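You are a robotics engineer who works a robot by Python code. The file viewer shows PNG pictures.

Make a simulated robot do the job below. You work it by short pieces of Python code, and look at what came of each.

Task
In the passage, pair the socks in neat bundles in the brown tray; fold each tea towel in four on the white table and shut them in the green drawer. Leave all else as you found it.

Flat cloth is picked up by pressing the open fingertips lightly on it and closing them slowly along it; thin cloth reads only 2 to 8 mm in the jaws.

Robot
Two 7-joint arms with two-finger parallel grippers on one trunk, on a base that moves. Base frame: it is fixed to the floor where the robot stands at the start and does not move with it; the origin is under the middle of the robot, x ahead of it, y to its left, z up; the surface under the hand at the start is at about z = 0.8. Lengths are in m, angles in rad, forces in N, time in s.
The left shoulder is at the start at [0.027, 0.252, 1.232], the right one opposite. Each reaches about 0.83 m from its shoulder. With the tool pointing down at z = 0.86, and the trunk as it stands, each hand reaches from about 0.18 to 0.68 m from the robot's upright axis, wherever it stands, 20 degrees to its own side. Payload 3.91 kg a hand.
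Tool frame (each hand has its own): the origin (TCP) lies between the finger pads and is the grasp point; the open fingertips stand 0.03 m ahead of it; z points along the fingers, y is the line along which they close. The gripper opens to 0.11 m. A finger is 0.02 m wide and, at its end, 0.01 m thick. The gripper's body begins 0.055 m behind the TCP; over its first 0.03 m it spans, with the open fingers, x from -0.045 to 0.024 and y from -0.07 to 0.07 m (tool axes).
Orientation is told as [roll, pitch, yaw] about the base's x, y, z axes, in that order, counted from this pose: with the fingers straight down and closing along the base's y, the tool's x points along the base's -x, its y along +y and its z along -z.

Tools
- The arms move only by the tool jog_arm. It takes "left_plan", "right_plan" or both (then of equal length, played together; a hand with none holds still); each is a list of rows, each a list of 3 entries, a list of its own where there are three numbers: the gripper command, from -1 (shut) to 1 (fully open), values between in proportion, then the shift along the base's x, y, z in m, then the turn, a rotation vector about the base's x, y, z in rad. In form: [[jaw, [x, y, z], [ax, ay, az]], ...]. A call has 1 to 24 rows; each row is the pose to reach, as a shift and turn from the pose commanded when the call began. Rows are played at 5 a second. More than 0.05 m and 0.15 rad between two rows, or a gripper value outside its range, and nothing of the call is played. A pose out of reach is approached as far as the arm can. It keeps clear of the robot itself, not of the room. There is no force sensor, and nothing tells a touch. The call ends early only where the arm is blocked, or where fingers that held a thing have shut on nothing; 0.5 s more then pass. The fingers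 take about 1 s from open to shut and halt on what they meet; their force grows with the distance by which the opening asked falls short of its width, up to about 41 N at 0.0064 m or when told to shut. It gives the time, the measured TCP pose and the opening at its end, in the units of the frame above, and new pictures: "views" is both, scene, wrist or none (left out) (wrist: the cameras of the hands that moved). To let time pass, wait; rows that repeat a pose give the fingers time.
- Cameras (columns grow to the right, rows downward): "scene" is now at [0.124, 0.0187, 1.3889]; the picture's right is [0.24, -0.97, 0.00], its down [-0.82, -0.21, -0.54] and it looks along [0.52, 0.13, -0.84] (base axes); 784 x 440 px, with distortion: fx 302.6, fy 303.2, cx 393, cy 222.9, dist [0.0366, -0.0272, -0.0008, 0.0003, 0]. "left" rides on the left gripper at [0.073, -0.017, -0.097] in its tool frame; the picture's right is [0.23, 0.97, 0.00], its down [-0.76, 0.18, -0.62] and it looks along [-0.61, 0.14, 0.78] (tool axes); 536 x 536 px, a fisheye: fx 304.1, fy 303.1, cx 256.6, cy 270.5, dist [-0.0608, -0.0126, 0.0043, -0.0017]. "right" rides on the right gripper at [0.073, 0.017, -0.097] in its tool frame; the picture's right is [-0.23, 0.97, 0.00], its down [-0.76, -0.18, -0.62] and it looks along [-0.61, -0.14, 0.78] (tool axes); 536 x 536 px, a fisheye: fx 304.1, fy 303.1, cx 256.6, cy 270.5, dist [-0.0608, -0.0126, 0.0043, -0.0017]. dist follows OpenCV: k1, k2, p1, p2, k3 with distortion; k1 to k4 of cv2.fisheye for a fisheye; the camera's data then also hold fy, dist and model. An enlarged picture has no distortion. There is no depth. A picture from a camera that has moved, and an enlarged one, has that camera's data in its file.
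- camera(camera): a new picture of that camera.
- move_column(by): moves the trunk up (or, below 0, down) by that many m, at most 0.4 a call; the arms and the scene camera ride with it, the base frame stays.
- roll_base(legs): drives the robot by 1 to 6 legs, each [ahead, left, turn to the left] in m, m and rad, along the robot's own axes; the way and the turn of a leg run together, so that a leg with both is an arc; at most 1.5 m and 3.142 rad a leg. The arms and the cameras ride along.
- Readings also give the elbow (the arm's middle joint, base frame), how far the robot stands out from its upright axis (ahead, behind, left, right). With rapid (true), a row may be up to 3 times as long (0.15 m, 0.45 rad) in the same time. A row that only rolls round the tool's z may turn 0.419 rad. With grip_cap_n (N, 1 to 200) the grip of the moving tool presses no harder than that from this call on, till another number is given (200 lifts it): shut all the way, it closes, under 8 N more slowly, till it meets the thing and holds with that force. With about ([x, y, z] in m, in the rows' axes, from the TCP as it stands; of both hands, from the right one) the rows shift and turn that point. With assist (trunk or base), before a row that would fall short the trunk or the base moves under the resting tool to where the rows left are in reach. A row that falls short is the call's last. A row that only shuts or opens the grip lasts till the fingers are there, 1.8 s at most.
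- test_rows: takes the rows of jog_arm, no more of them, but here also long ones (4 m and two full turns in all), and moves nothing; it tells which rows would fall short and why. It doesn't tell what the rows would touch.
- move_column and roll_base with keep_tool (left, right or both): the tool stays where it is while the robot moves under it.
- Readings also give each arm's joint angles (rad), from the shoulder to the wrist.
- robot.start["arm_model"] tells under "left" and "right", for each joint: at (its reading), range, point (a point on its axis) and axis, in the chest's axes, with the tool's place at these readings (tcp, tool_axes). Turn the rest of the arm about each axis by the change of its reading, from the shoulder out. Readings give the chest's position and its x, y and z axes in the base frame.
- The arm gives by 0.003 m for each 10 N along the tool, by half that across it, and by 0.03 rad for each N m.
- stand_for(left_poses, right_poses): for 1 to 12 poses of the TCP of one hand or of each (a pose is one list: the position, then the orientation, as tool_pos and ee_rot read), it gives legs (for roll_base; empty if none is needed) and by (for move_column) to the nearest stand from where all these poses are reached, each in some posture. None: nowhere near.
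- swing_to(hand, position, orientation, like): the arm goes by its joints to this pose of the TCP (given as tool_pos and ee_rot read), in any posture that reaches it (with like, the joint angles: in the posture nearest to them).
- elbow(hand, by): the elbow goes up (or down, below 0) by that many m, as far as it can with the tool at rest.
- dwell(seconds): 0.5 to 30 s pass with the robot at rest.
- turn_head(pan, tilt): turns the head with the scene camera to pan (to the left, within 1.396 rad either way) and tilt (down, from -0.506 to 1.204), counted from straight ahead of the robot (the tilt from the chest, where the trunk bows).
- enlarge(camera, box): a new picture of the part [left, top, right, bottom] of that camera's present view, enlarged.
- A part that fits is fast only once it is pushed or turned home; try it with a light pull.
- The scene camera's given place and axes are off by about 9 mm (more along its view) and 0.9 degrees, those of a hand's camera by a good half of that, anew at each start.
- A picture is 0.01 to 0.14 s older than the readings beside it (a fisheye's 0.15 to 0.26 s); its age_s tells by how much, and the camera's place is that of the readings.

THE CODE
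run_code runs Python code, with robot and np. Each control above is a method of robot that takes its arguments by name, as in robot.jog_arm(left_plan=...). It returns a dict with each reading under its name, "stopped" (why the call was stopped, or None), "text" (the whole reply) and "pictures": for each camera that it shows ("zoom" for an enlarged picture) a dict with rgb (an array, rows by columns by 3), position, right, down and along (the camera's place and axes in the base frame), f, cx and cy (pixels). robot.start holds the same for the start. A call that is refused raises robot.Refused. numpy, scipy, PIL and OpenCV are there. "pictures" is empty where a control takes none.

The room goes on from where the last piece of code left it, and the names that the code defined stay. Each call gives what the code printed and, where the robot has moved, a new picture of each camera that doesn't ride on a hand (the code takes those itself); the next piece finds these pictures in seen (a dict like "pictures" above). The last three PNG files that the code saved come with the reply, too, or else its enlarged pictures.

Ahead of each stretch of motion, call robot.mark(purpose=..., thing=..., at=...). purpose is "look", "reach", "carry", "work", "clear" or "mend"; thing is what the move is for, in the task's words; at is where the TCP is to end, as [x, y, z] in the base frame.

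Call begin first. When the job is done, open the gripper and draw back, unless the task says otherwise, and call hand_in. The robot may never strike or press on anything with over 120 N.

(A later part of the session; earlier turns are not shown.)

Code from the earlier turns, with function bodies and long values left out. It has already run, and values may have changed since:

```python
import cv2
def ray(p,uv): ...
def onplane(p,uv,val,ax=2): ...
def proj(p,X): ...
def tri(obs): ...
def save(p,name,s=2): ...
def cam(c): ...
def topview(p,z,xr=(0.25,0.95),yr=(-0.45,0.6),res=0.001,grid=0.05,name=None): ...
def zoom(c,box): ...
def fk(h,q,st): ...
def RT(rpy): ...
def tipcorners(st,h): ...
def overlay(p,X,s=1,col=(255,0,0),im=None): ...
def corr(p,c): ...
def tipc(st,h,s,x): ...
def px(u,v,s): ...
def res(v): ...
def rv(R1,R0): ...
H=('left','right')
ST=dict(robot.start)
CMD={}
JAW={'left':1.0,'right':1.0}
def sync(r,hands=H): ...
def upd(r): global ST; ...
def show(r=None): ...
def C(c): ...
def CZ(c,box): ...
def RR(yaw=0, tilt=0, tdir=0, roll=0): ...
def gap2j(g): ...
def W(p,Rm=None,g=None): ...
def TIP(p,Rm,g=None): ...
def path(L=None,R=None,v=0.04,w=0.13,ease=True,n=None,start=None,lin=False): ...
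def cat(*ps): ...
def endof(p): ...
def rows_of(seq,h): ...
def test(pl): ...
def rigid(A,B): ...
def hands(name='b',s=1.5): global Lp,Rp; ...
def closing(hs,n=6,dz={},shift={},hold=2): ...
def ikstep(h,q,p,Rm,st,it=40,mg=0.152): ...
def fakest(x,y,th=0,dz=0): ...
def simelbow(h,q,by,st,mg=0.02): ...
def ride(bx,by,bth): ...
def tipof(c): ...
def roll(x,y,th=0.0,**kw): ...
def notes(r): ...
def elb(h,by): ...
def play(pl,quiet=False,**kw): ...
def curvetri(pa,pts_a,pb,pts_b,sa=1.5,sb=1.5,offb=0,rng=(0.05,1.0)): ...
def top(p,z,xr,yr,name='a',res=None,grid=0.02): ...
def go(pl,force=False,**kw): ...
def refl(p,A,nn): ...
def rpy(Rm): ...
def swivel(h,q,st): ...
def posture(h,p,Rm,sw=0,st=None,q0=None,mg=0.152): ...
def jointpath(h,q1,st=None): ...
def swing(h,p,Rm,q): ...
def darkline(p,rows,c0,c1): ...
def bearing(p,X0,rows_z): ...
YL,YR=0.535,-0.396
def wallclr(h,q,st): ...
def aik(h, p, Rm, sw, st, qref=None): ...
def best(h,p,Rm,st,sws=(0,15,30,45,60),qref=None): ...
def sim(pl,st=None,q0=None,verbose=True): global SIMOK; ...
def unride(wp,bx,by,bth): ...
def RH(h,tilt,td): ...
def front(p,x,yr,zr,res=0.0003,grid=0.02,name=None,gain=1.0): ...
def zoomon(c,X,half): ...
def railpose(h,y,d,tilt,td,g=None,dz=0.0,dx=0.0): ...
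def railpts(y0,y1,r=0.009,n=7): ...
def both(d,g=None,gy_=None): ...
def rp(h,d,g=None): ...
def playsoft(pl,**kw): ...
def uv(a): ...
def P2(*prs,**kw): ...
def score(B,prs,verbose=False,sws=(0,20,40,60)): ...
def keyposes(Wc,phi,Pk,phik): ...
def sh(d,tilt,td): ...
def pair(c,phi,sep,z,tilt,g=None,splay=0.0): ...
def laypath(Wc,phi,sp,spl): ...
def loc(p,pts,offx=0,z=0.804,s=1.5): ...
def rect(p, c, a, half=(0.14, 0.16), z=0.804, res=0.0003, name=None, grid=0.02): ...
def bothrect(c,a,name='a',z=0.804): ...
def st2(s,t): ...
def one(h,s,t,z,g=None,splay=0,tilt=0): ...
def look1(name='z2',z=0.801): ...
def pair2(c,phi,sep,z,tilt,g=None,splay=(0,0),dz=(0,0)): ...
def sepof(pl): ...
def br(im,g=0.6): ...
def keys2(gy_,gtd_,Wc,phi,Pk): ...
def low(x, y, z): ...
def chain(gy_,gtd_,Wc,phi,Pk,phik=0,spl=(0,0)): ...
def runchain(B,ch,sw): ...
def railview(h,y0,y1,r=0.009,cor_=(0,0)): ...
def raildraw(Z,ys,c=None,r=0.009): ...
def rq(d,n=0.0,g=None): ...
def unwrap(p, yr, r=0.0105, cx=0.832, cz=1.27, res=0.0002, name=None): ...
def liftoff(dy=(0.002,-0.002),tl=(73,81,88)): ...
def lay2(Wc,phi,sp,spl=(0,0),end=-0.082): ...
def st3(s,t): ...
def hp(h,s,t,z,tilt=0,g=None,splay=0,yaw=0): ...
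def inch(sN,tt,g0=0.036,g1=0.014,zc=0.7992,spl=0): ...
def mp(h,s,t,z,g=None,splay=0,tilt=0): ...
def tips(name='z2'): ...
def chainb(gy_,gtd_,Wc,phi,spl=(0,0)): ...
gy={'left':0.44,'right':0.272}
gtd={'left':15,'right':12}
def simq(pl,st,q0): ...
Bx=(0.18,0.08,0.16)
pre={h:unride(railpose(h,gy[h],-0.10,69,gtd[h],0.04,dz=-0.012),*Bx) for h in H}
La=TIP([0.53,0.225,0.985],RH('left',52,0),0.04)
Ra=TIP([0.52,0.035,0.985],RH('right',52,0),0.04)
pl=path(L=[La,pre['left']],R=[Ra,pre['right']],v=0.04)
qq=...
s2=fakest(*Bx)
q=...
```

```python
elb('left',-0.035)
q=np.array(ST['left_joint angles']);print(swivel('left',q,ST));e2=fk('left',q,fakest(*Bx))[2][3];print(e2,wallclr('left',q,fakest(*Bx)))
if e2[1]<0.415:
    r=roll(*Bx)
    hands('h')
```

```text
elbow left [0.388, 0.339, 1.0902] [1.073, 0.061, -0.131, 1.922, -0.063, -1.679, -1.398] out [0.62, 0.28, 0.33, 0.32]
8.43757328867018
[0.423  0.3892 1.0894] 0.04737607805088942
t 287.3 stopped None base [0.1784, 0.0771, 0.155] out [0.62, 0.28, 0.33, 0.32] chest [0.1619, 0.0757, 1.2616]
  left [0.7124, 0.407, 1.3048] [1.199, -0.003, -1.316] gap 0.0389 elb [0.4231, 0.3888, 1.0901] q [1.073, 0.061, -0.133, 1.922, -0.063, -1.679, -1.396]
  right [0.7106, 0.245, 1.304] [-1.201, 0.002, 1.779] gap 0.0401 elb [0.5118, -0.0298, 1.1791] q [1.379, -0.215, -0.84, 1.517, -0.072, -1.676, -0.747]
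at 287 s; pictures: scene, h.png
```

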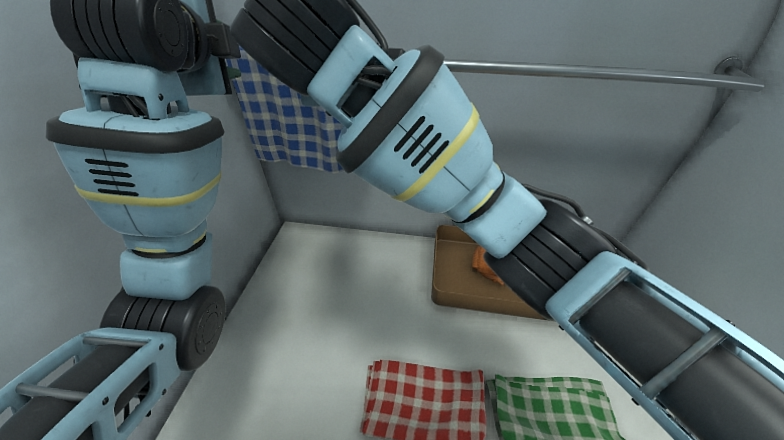

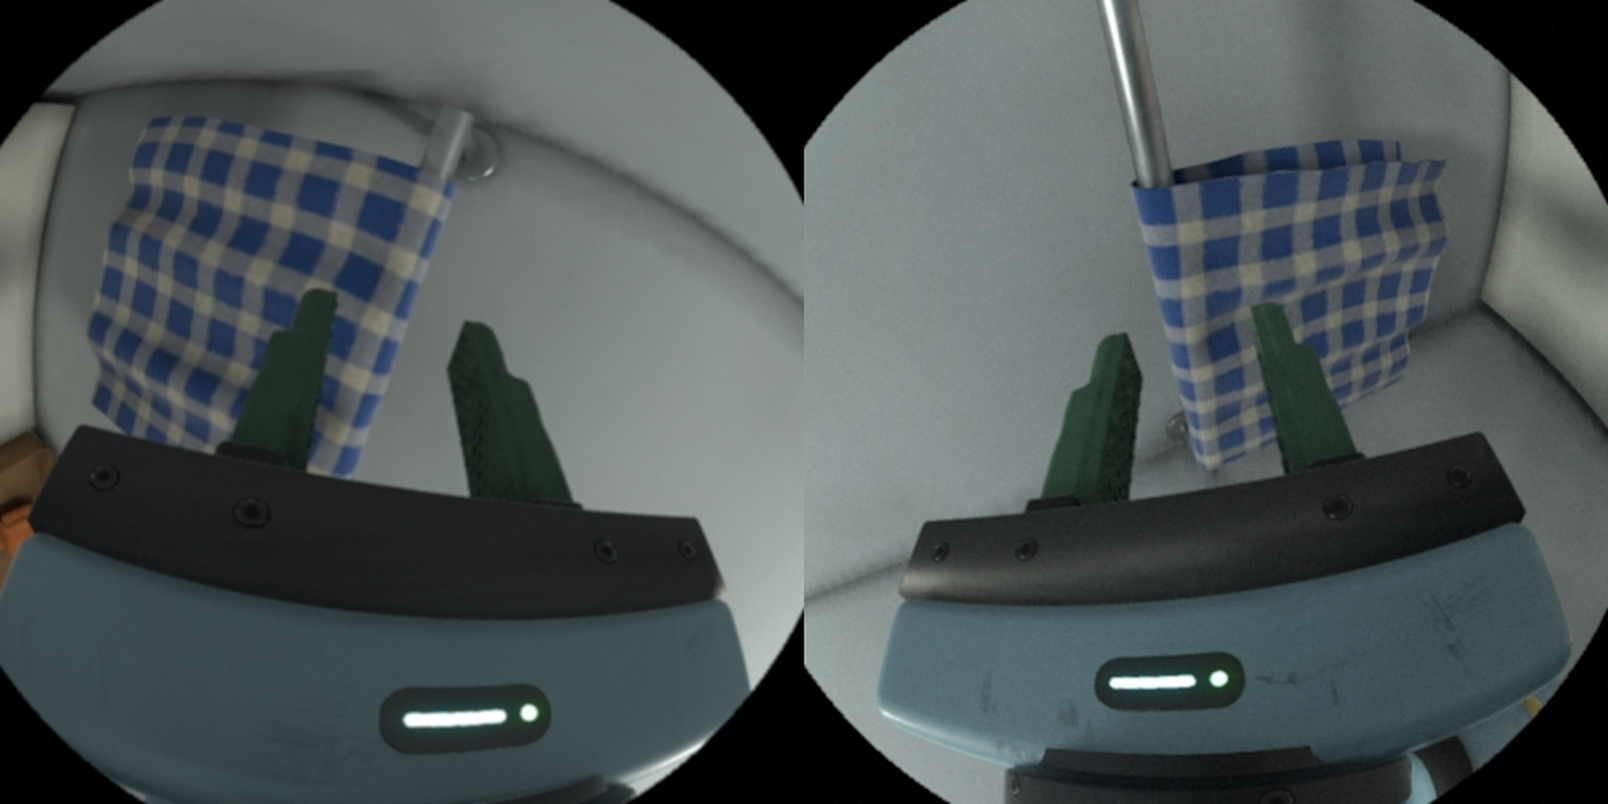

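```python
cor={'left':{'dx':0.002,'dz':0.0},'right':{'dx':0.002,'dz':0.0}}
go(path(**both(-0.03,0.04),v=0.035))
ZB={'left':railview('left',0.44,0.52),'right':railview('right',0.17,0.26)}
save(np.hstack([raildraw(ZB['left'],np.arange(0.44,0.521,0.01),r=0.0083),raildraw(ZB['right'],np.arange(0.17,0.261,0.01),r=0.0083)]),'rv',1.2)
Zl=CZ('left',[60,40,400,330]);Zr=CZ('right',[140,40,480,330])
a=front(Zl,0.8225,(0.21,0.50),(1.235,1.295),res=0.00025,gain=1.5);b=front(Zr,0.8225,(0.21,0.50),(1.235,1.295),res=0.00025,gain=1.5)
c=np.hstack([unwrap(Zl,(0.384,0.50)),unwrap(Zr,(0.21,0.326))])
c=cv2.resize(c,(a.shape[1],c.shape[0]))
save(np.vstack([a,b,c]),'f1',1)
```

```text
sim left n 3 wall clr 0.032 @ 2 elb y 0.39 0.392 zmin 1.091 maxerr 0.0 q2min 0.06 q [ 1.1   0.07 -0.13  1.68 -0.07 -1.43 -1.38]
 sim right n 3 wall clr 0.166 @ 0 elb y -0.03 -0.026 zmin 1.18 maxerr 0.0 q2min -0.23 q [ 1.41 -0.23 -0.83  1.25 -0.08 -1.42 -0.73]
t 288.3 stopped None base [0.1787, 0.0771, 0.155] out [0.68, 0.28, 0.34, 0.32] chest [0.1611, 0.0756, 1.262]
  left [0.7757, 0.4256, 1.2894] [1.243, 0.002, -1.31] gap 0.0389 elb [0.426, 0.3939, 1.0971] q [1.1, 0.077, -0.136, 1.681, -0.061, -1.422, -1.377]
  right [0.7748, 0.2607, 1.2897] [-1.237, -0.002, 1.777] gap 0.0401 elb [0.513, -0.0251, 1.19] q [1.414, -0.232, -0.833, 1.25, -0.086, -1.422, -0.724]
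   err left [-0.0005  0.0003 -0.0001] [ 0.003 -0.003 -0.001]
   err right [-0.0007  0.0005  0.0002] [ 0.002  0.003 -0.003]
at 288 s; pictures: scene, rv.png, f1.png
```

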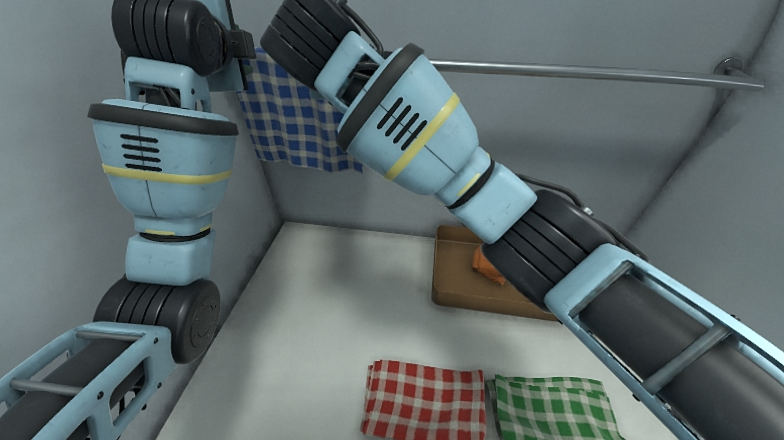

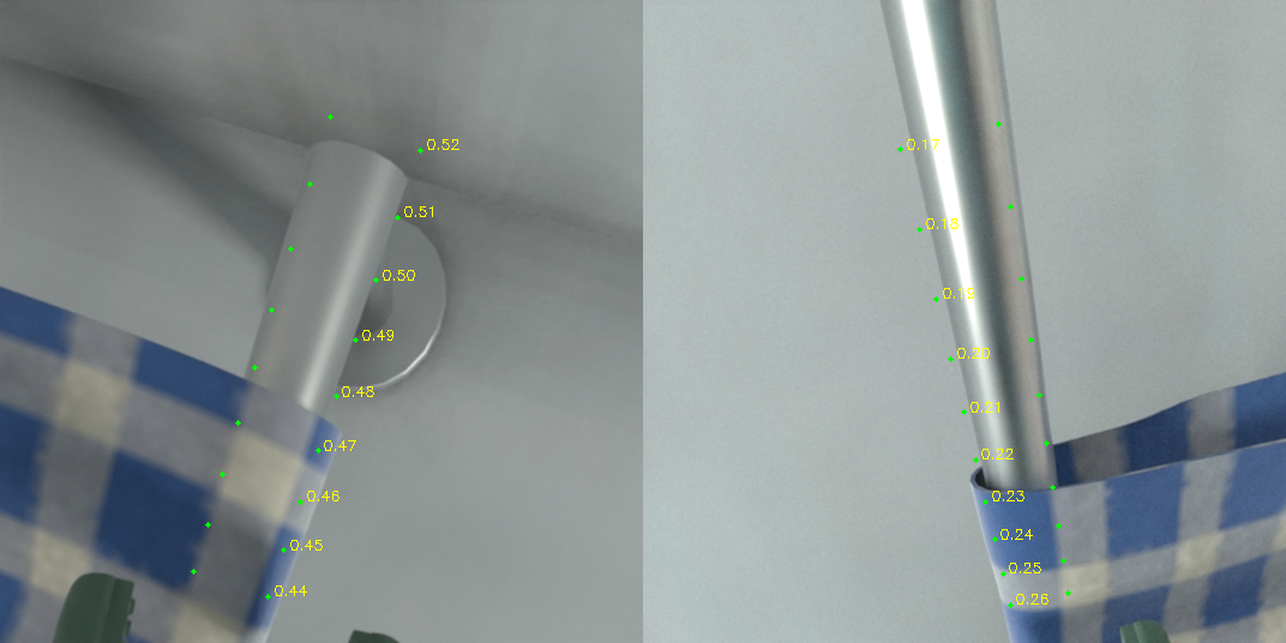

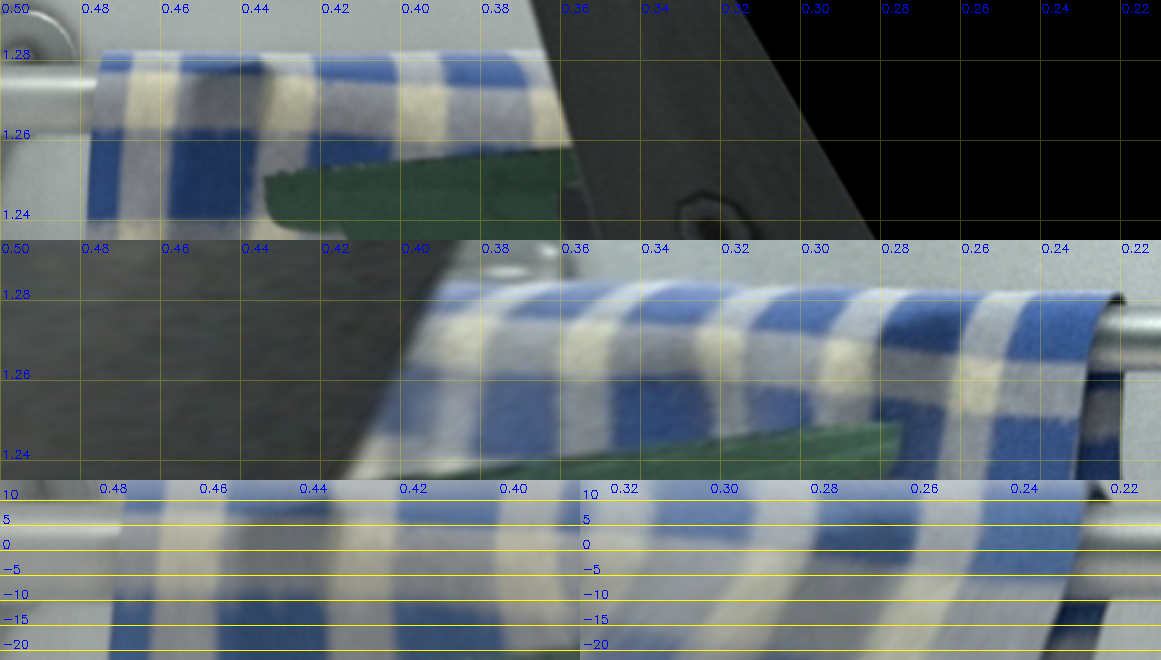

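```python
cor={'left':{'dx':0.002,'dz':-0.0007},'right':{'dx':0.0045,'dz':-0.001}};gy={'left':0.439,'right':0.269}
def rq2(d,n=(0,0),g=None):
    return {'left':rq(d[0],n[0],g)['left'],'right':rq(d[1],n[1],g)['right']}
p1=P2(rq2((0,0),(0,0),0.04),rq2((0.019,0.014),(0,0),0.04),v=0.02)
p2=P2(rq2((0.019,0.014),(-0.0102,0),0.04),n=2,ease=False,start=endof(p1))
go(cat(p1,p2))
def unw2():
    Zl=CZ('left',[150,100,400,330]);Zr=CZ('right',[140,100,400,330])
    save(np.hstack([unwrap(Zl,(0.39,0.49),cx=0.831,cz=1.2693),unwrap(Zr,(0.215,0.315),cx=0.8335,cz=1.269)]),'f1',1.5)
    save(br(np.hstack([Zl['rgb'],Zr['rgb']]),0.7),'z2',1.4)
unw2()
```

```text
sim left n 6 wall clr 0.021 @ 3 elb y 0.393 0.394 zmin 1.1 maxerr 0.0001 q2min 0.07 q [ 1.12  0.07 -0.14  1.49 -0.06 -1.26 -1.36]
 sim right n 6 wall clr 0.166 @ 0 elb y -0.025 -0.019 zmin 1.192 maxerr 0.0001 q2min -0.25 q [ 1.46 -0.25 -0.84  1.03 -0.06 -1.25 -0.71]
t 289.8 stopped None base [0.1787, 0.0771, 0.155] out [0.73, 0.28, 0.34, 0.32] chest [0.1609, 0.0755, 1.262]
  left [0.8167, 0.4357, 1.265] [1.246, 0.002, -1.311] gap 0.0392 elb [0.429, 0.3958, 1.1031] q [1.119, 0.08, -0.145, 1.499, -0.059, -1.257, -1.361]
  right [0.8178, 0.2658, 1.2751] [-1.239, -0.002, 1.779] gap 0.0401 elb [0.512, -0.0171, 1.203] q [1.452, -0.257, -0.819, 1.037, -0.08, -1.251, -0.719]
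   err left [-0.001   0.0003  0.0018] [ 0.004 -0.006 -0.002]
   err right [-0.0009 -0.0001  0.0009] [ 0.002  0.001 -0.001]
at 290 s; pictures: scene, f1.png, z2.png
```

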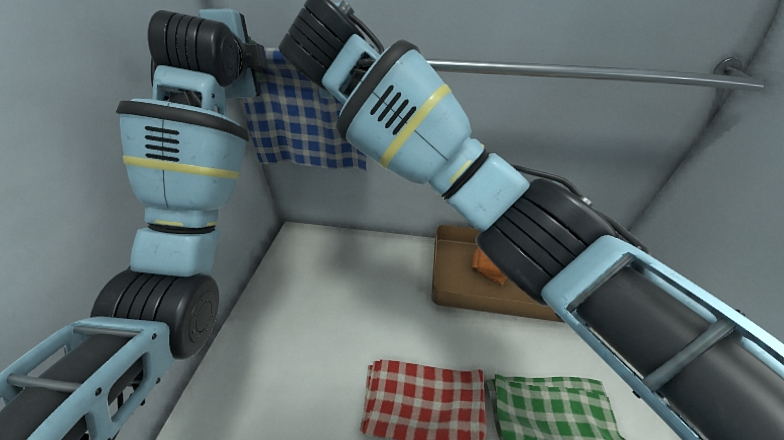

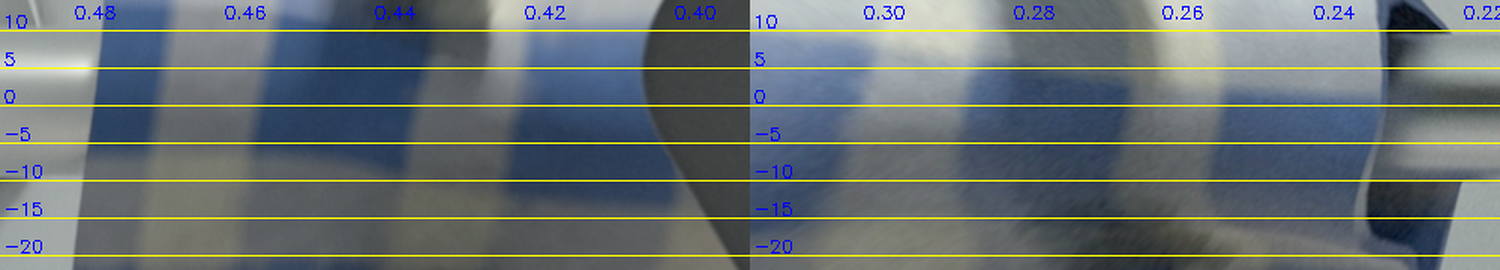

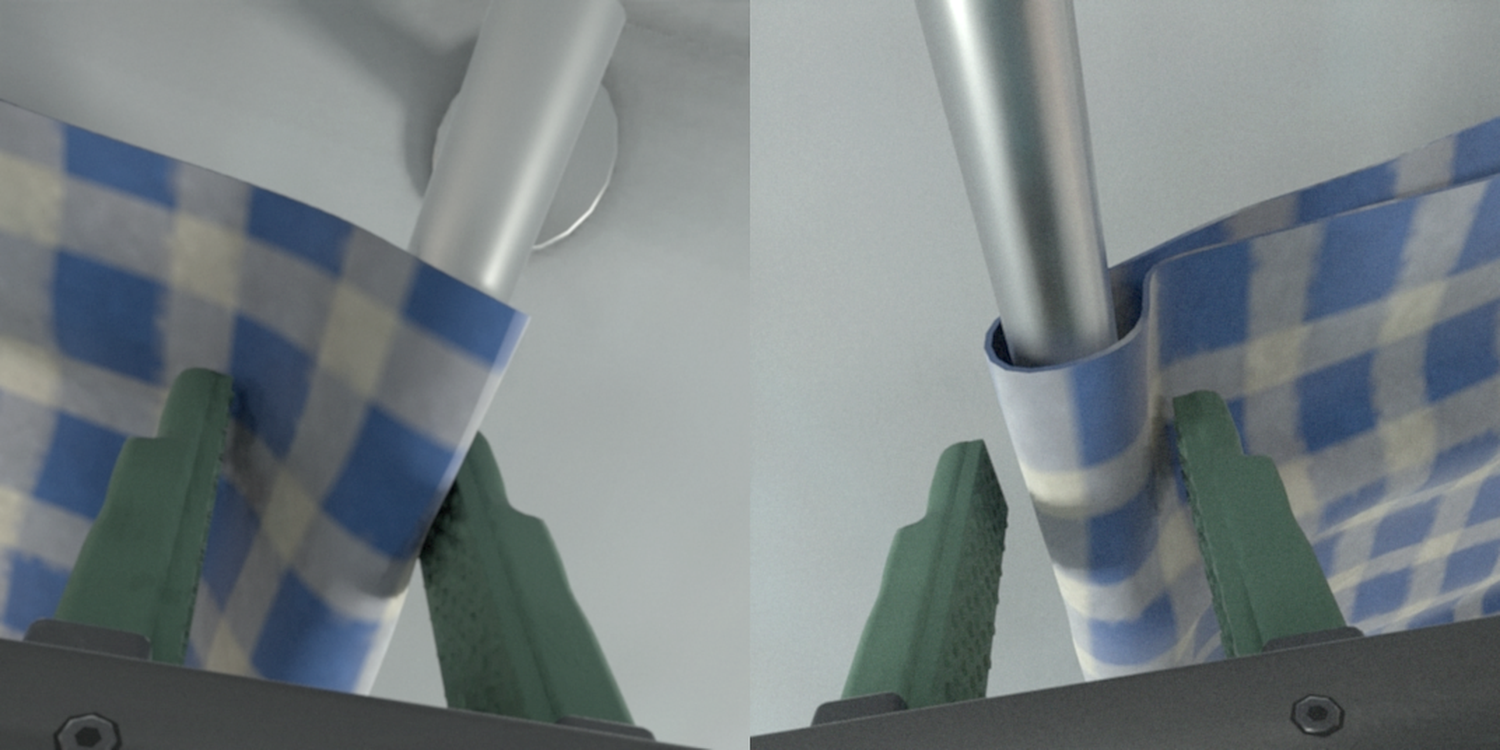

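```python
robot.mark(purpose='mend',thing='blue tea towel',at=[float(x) for x in rq(0.0165)['right'][0]])
seq=[((0.019,0.009),(-0.0102,0)),((0.019,0.005),(-0.0102,-0.003)),((0.019,0.005),(-0.0102,-0.0085)),((0.019,0.005),(-0.0102,-0.0108))]
for f in np.linspace(0,1,5)[1:]: seq.append(((0.019+0.003*f,0.005+0.0115*f),(-0.0102,-0.0108)))
pl={h:[(rq2(d,n)[h][0],rq2(d,n)[h][1],JAW[h]) for d,n in seq] for h in H}
go(pl)
unw2()
```

```text
sim left n 8 wall clr 0.021 @ 7 elb y 0.395 0.395 zmin 1.104 maxerr 0.0 q2min 0.08 q [ 1.12  0.08 -0.14  1.48 -0.06 -1.25 -1.36]
 sim right n 8 wall clr 0.166 @ 0 elb y -0.023 -0.019 zmin 1.191 maxerr 0.0001 q2min -0.25 q [ 1.43 -0.25 -0.84  1.05 -0.09 -1.24 -0.71]
t 292.2 stopped None base [0.1787, 0.0771, 0.155] out [0.73, 0.28, 0.34, 0.32] chest [0.161, 0.0753, 1.2619]
  left [0.8191, 0.4357, 1.2642] [1.246, 0.004, -1.311] gap 0.0392 elb [0.4301, 0.3962, 1.104] q [1.122, 0.08, -0.147, 1.487, -0.059, -1.246, -1.361]
  right [0.8167, 0.2653, 1.2639] [-1.238, -0.005, 1.779] gap 0.0403 elb [0.5111, -0.0189, 1.1948] q [1.428, -0.251, -0.827, 1.052, -0.093, -1.246, -0.707]
   err left [-0.0014 -0.0005  0.0019] [ 0.006 -0.006 -0.002]
   err right [-0.0009 -0.0003  0.0007] [ 0.005  0.002 -0.001]
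at 292 s; pictures: scene, f1.png, z2.png
```

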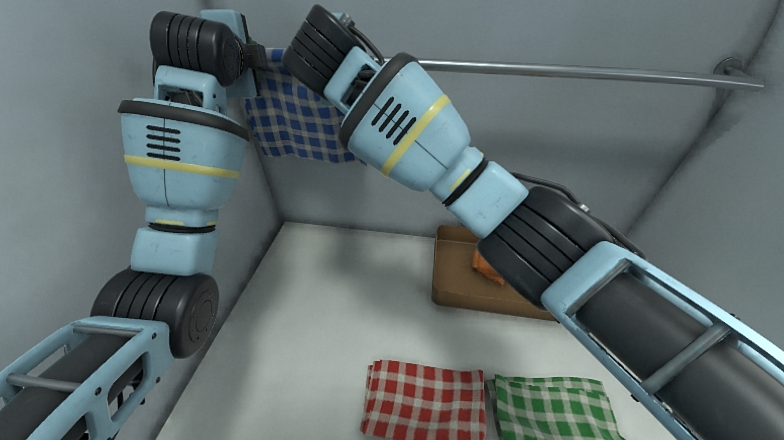

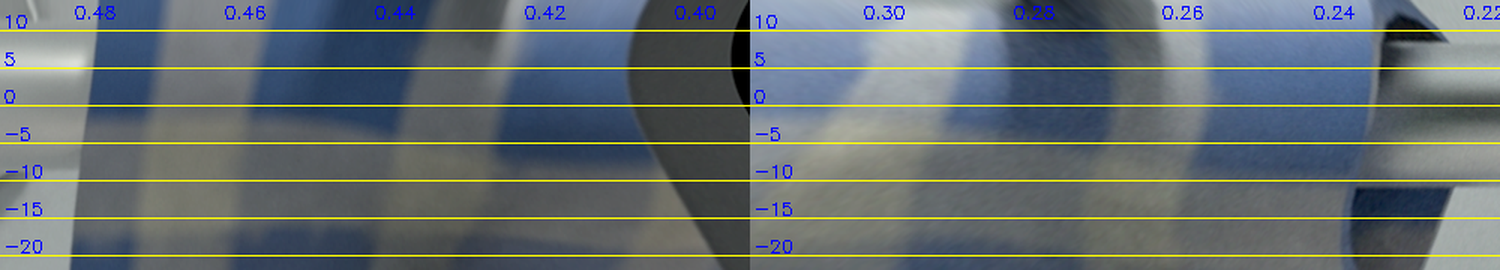

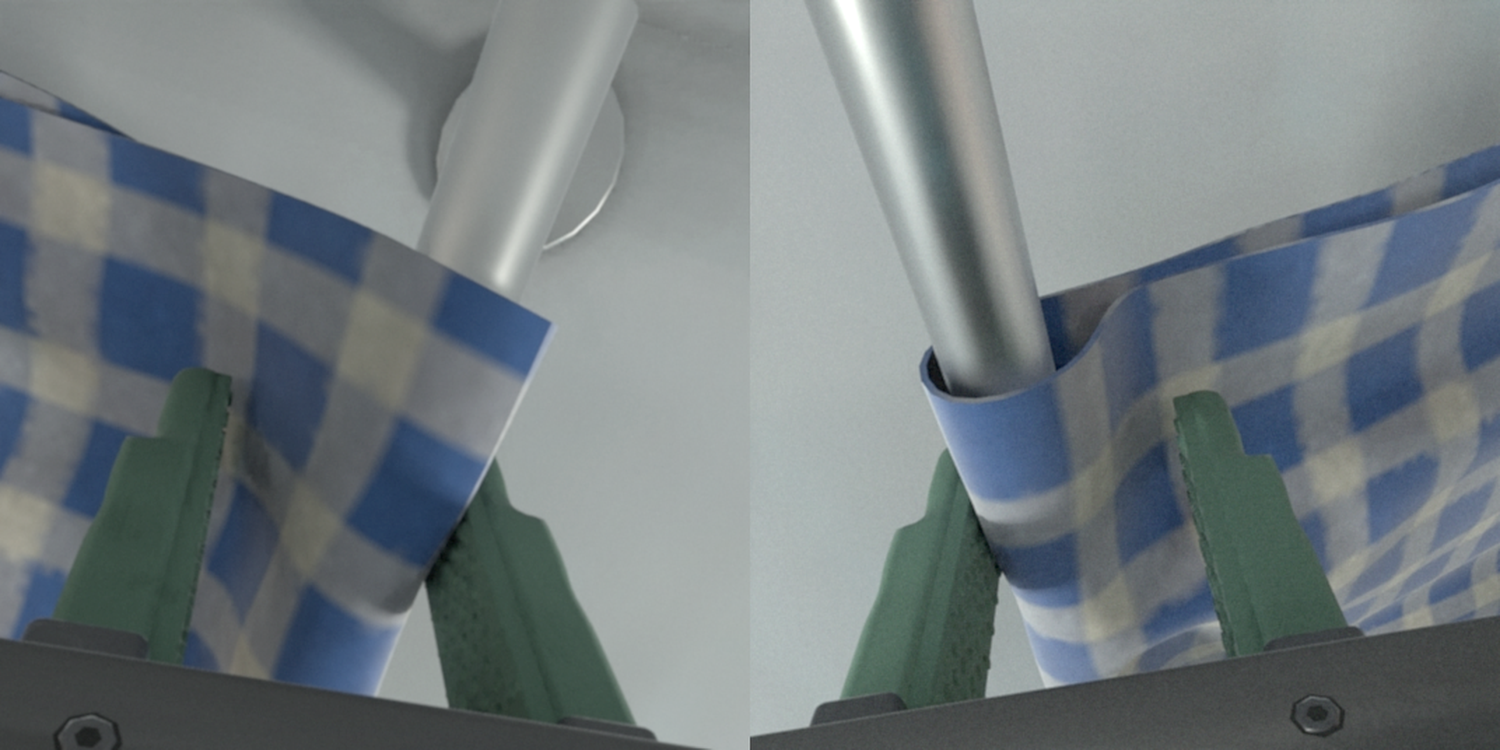

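```python
robot.mark(purpose='reach',thing='blue tea towel',at=[float(x) for x in rq(0.0165)['right'][0]])
n0=np.array([0.0003,-0.0008]);dd=(0.0215,0.016)
pl={h:[] for h in H}
for g,n in [(0.035,-0.0076),(0.030,-0.0051),(0.025,-0.0025),(0.020,-0.0003)]:
    o=rq2(dd,n0+n)
    for h in H: pl[h].append((o[h][0],o[h][1],gap2j(g)))
o=rq2(dd,n0)
for h in H: pl[h].append((o[h][0],o[h][1],-1))
play(pl,grip_cap_n=18)
robot.mark(purpose='carry',thing='blue tea towel',at=[float(x) for x in rq(-0.016)['right'][0]])
ds=[(dd[0]+(0.001-dd[0])*f,dd[1]+(0.001-dd[1])*f) for f in np.linspace(0,1,9)[1:]]
pl={h:[(rq2(d,n0)[h][0],rq2(d,n0)[h][1],-1) for d in ds] for h in H}
playsoft(pl,grip_cap_n=18)
unw2()
```

```text
t 294.0 stopped None base [0.1787, 0.0771, 0.155] out [0.73, 0.28, 0.34, 0.32] chest [0.1615, 0.0756, 1.2619]
  left [0.8222, 0.4368, 1.2722] [1.243, 0.005, -1.314] gap 0.0218 elb [0.434, 0.393, 1.1109] q [1.147, 0.068, -0.131, 1.468, -0.059, -1.257, -1.382]
  right [0.8196, 0.2663, 1.2728] [-1.239, -0.007, 1.78] gap 0.0214 elb [0.5121, -0.0171, 1.202] q [1.449, -0.258, -0.817, 1.031, -0.082, -1.241, -0.717]
   err left [-0.0011 -0.0001 -0.0002] [ 0.006 -0.002 -0.005]
   err right [-0.0007  0.0001 -0.    ] [ 0.007  0.002 -0.   ]
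t 296.1 stopped None base [0.1787, 0.0771, 0.155] out [0.71, 0.28, 0.34, 0.32] chest [0.1634, 0.0762, 1.262]
  left [0.8072, 0.4331, 1.2773] [1.239, 0.012, -1.309] gap 0.0216 elb [0.431, 0.393, 1.106] q [1.127, 0.072, -0.138, 1.548, -0.066, -1.319, -1.381]
  right [0.81, 0.2636, 1.276] [-1.236, -0.01, 1.773] gap 0.0212 elb [0.5118, -0.0199, 1.1969] q [1.433, -0.246, -0.817, 1.1, -0.087, -1.297, -0.717]
   err left [ 0.0026  0.0012 -0.0017] [ 0.012  0.003 -0.   ]
   err right [ 0.0036  0.0004 -0.0017] [ 0.009  0.005 -0.007]
at 296 s; pictures: scene, f1.png, z2.png
```

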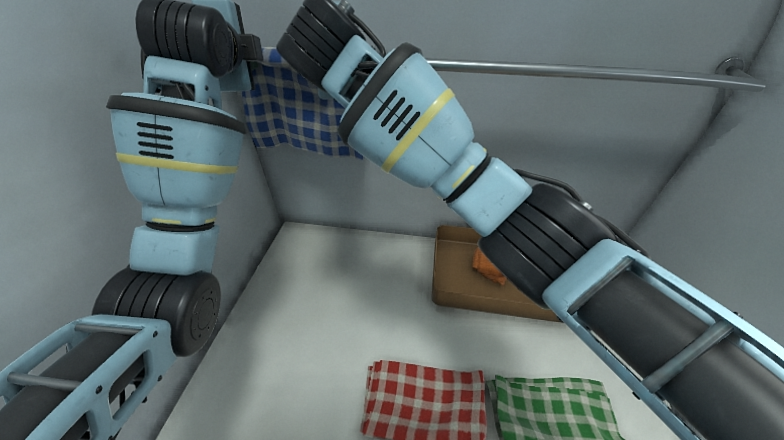

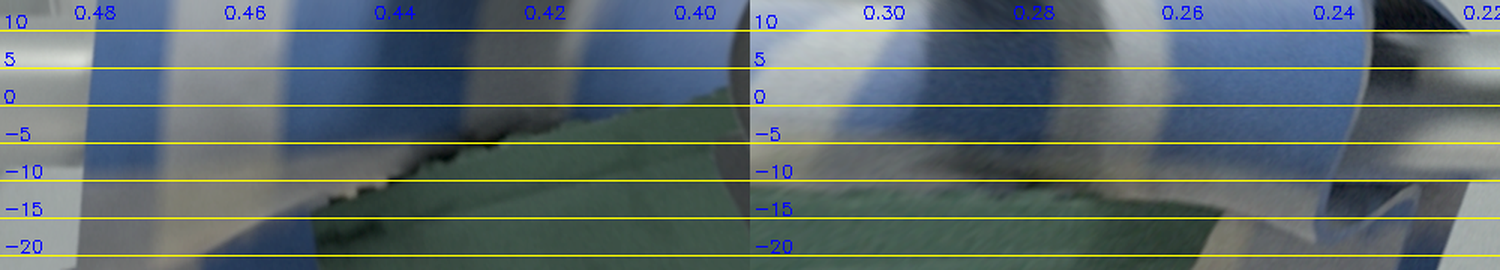

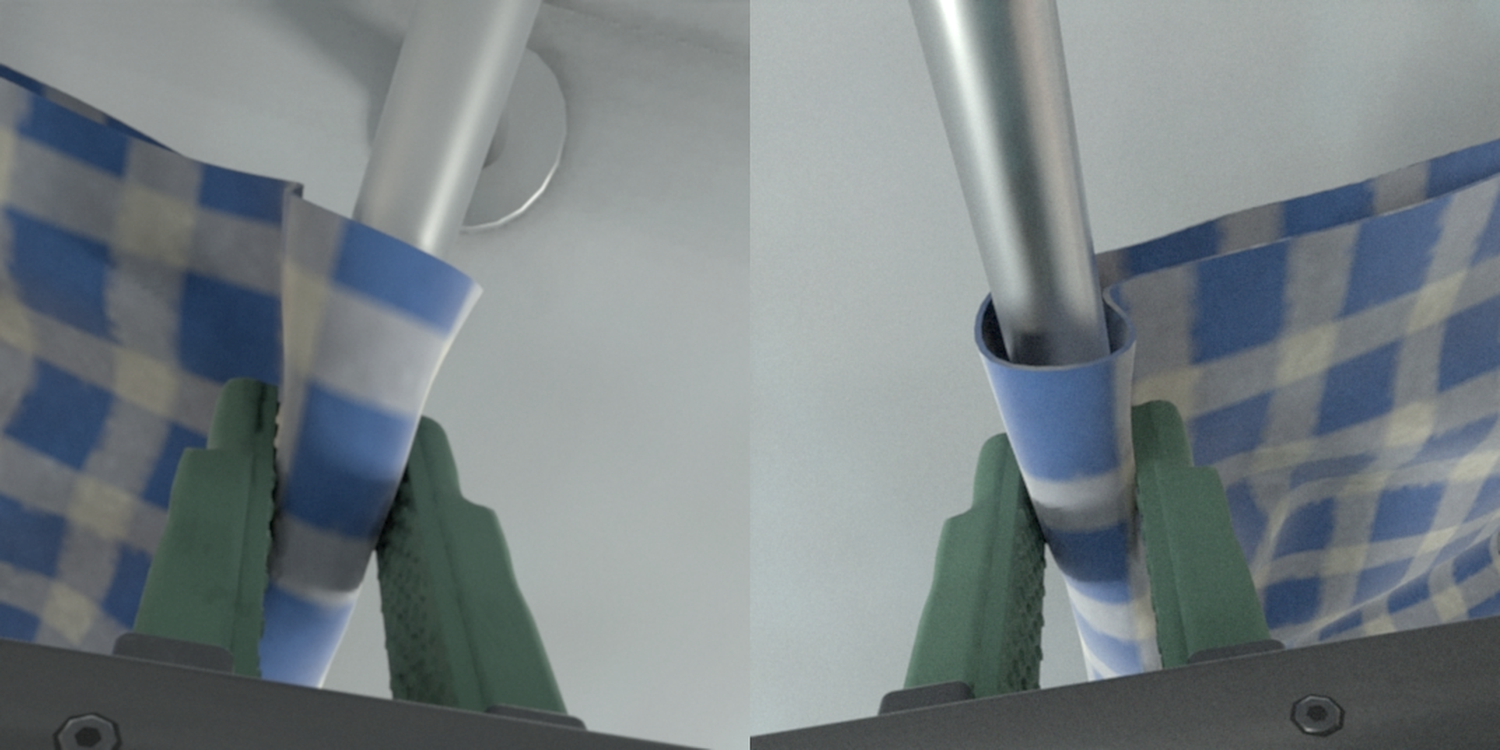

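```python
ds=[(d,d) for d in np.linspace(0.001,-0.0155,23)[1:]]
pl={h:[(rq2(d,n0)[h][0],rq2(d,n0)[h][1],-1) for d in ds] for h in H}
playsoft(pl,grip_cap_n=14)
unw2()
hands('h')
```

```text
t 301.8 stopped None base [0.1787, 0.0771, 0.155] out [0.69, 0.28, 0.34, 0.32] chest [0.1605, 0.0754, 1.262]
  left [0.7884, 0.4278, 1.2847] [1.241, -0.002, -1.314] gap 0.0122 elb [0.428, 0.394, 1.1011] q [1.11, 0.073, -0.134, 1.623, -0.058, -1.375, -1.377]
  right [0.7888, 0.2608, 1.2869] [-1.246, 0.004, 1.784] gap 0.0029 elb [0.5128, -0.0242, 1.192] q [1.419, -0.234, -0.824, 1.196, -0.087, -1.363, -0.735]
   err left [-0.0011 -0.0001  0.0003] [-0.001 -0.002 -0.005]
   err right [-0.0024  0.0008  0.0038] [-0.002 -0.008  0.004]
at 303 s; pictures: scene, f1.png, z2.png, h.png
```

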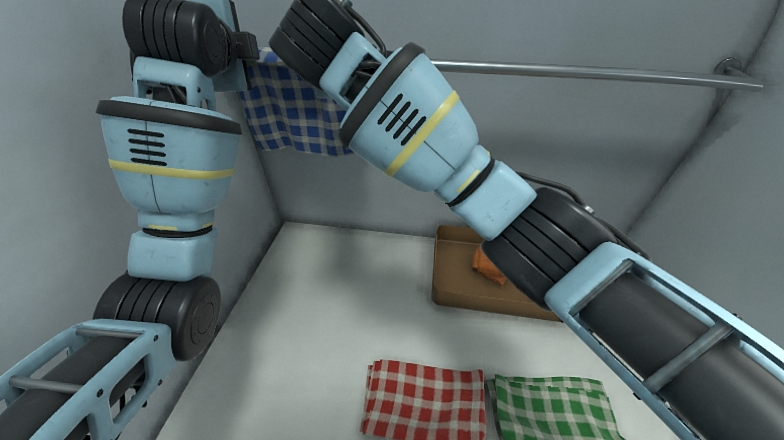

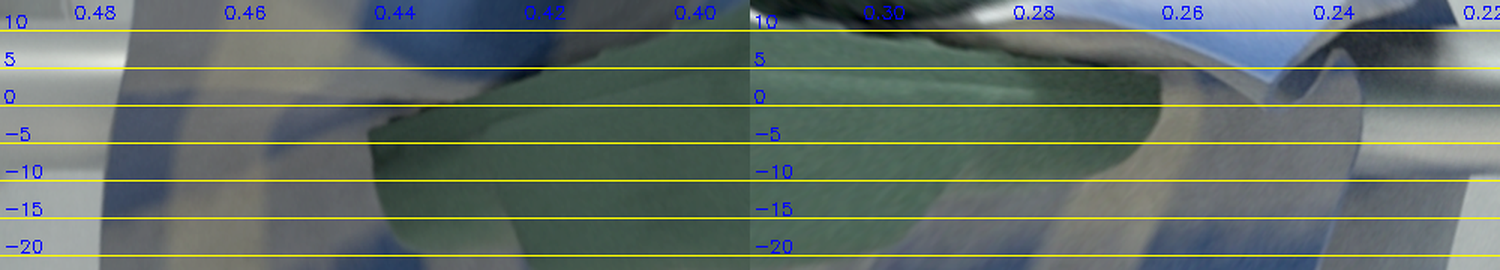

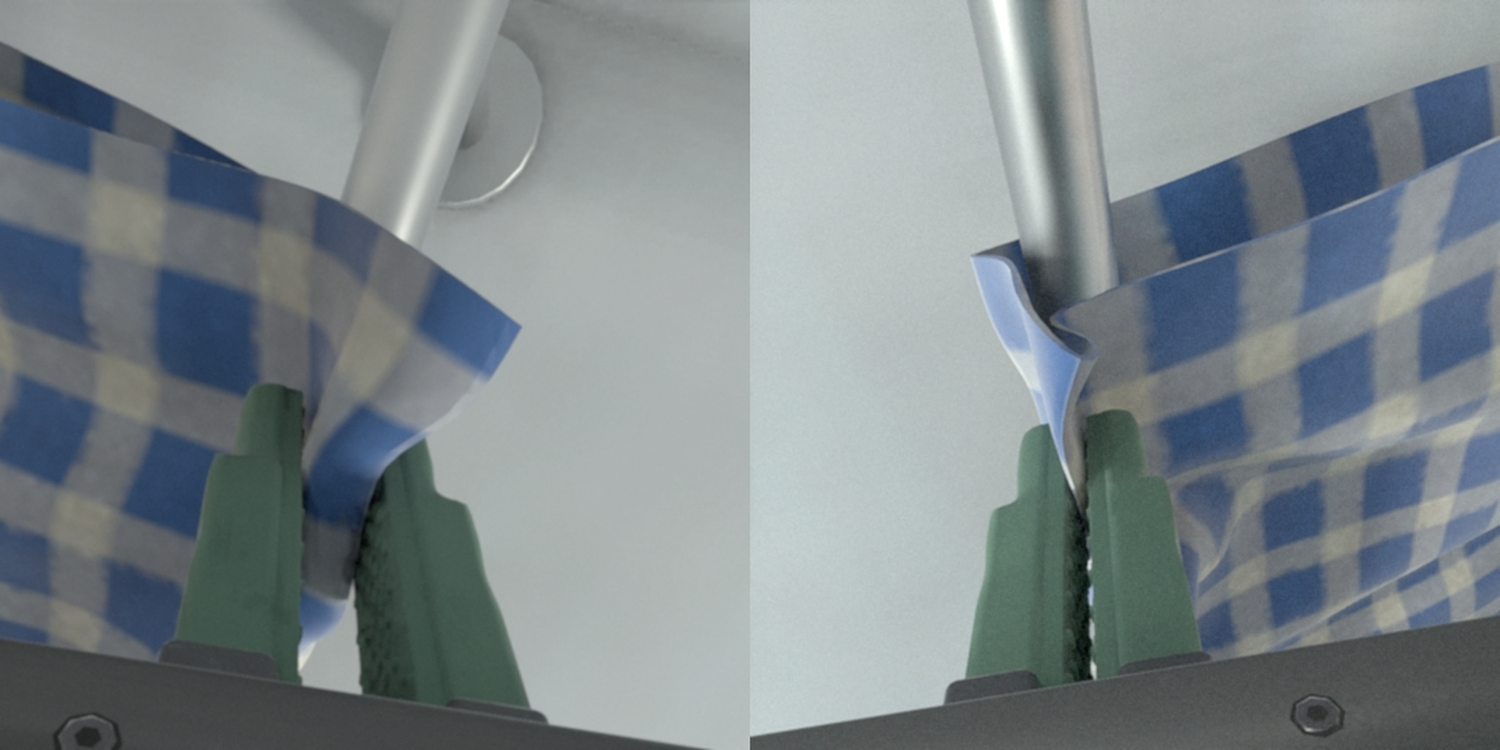

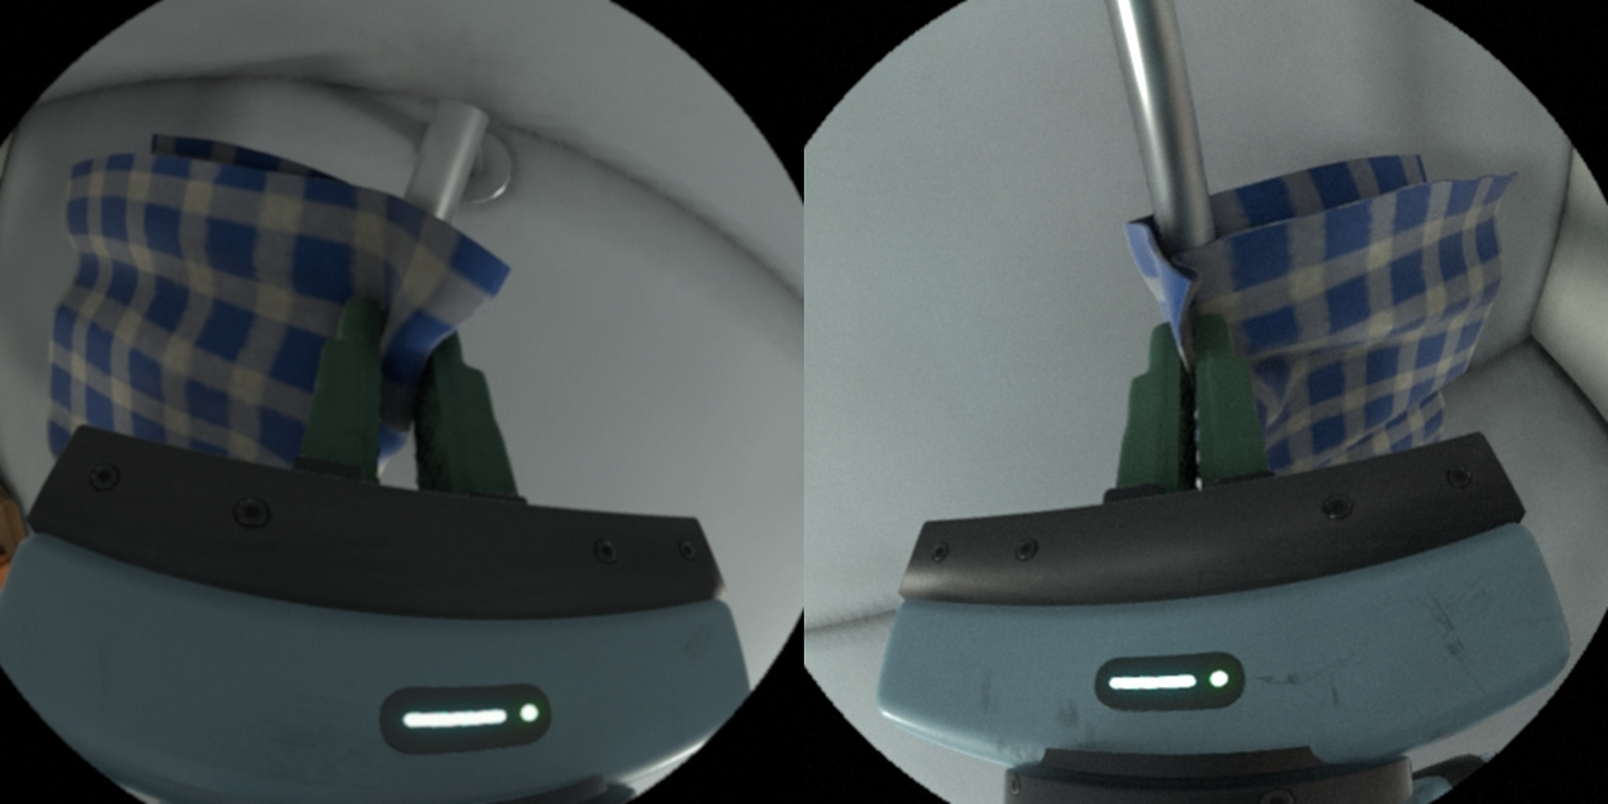

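```python
ds=[(d,d) for d in np.linspace(-0.0155,-0.023,9)[1:]]
pl={h:[(rq2(d,n0)[h][0],rq2(d,n0)[h][1],-1) for d in ds] for h in H}
playsoft(pl,grip_cap_n=20)
unw2()
hands('h')
```

```text
t 304.7 stopped None base [0.1787, 0.0771, 0.155] out [0.68, 0.28, 0.34, 0.32] chest [0.1613, 0.0754, 1.2618]
  left [0.7813, 0.4261, 1.2879] [1.242, -0.002, -1.309] gap 0.0113 elb [0.427, 0.3932, 1.0989] q [1.105, 0.073, -0.138, 1.656, -0.065, -1.403, -1.374]
  right [0.7837, 0.2592, 1.2859] [-1.239, 0.004, 1.778] gap 0.0023 elb [0.5127, -0.0249, 1.1899] q [1.414, -0.23, -0.826, 1.222, -0.089, -1.393, -0.735]
   err left [-0.0014  0.      0.0011] [-0.001 -0.003 -0.   ]
   err right [-0.0005  0.0007  0.0004] [-0.004 -0.001 -0.002]
at 306 s; pictures: scene, f1.png, z2.png, h.png
```

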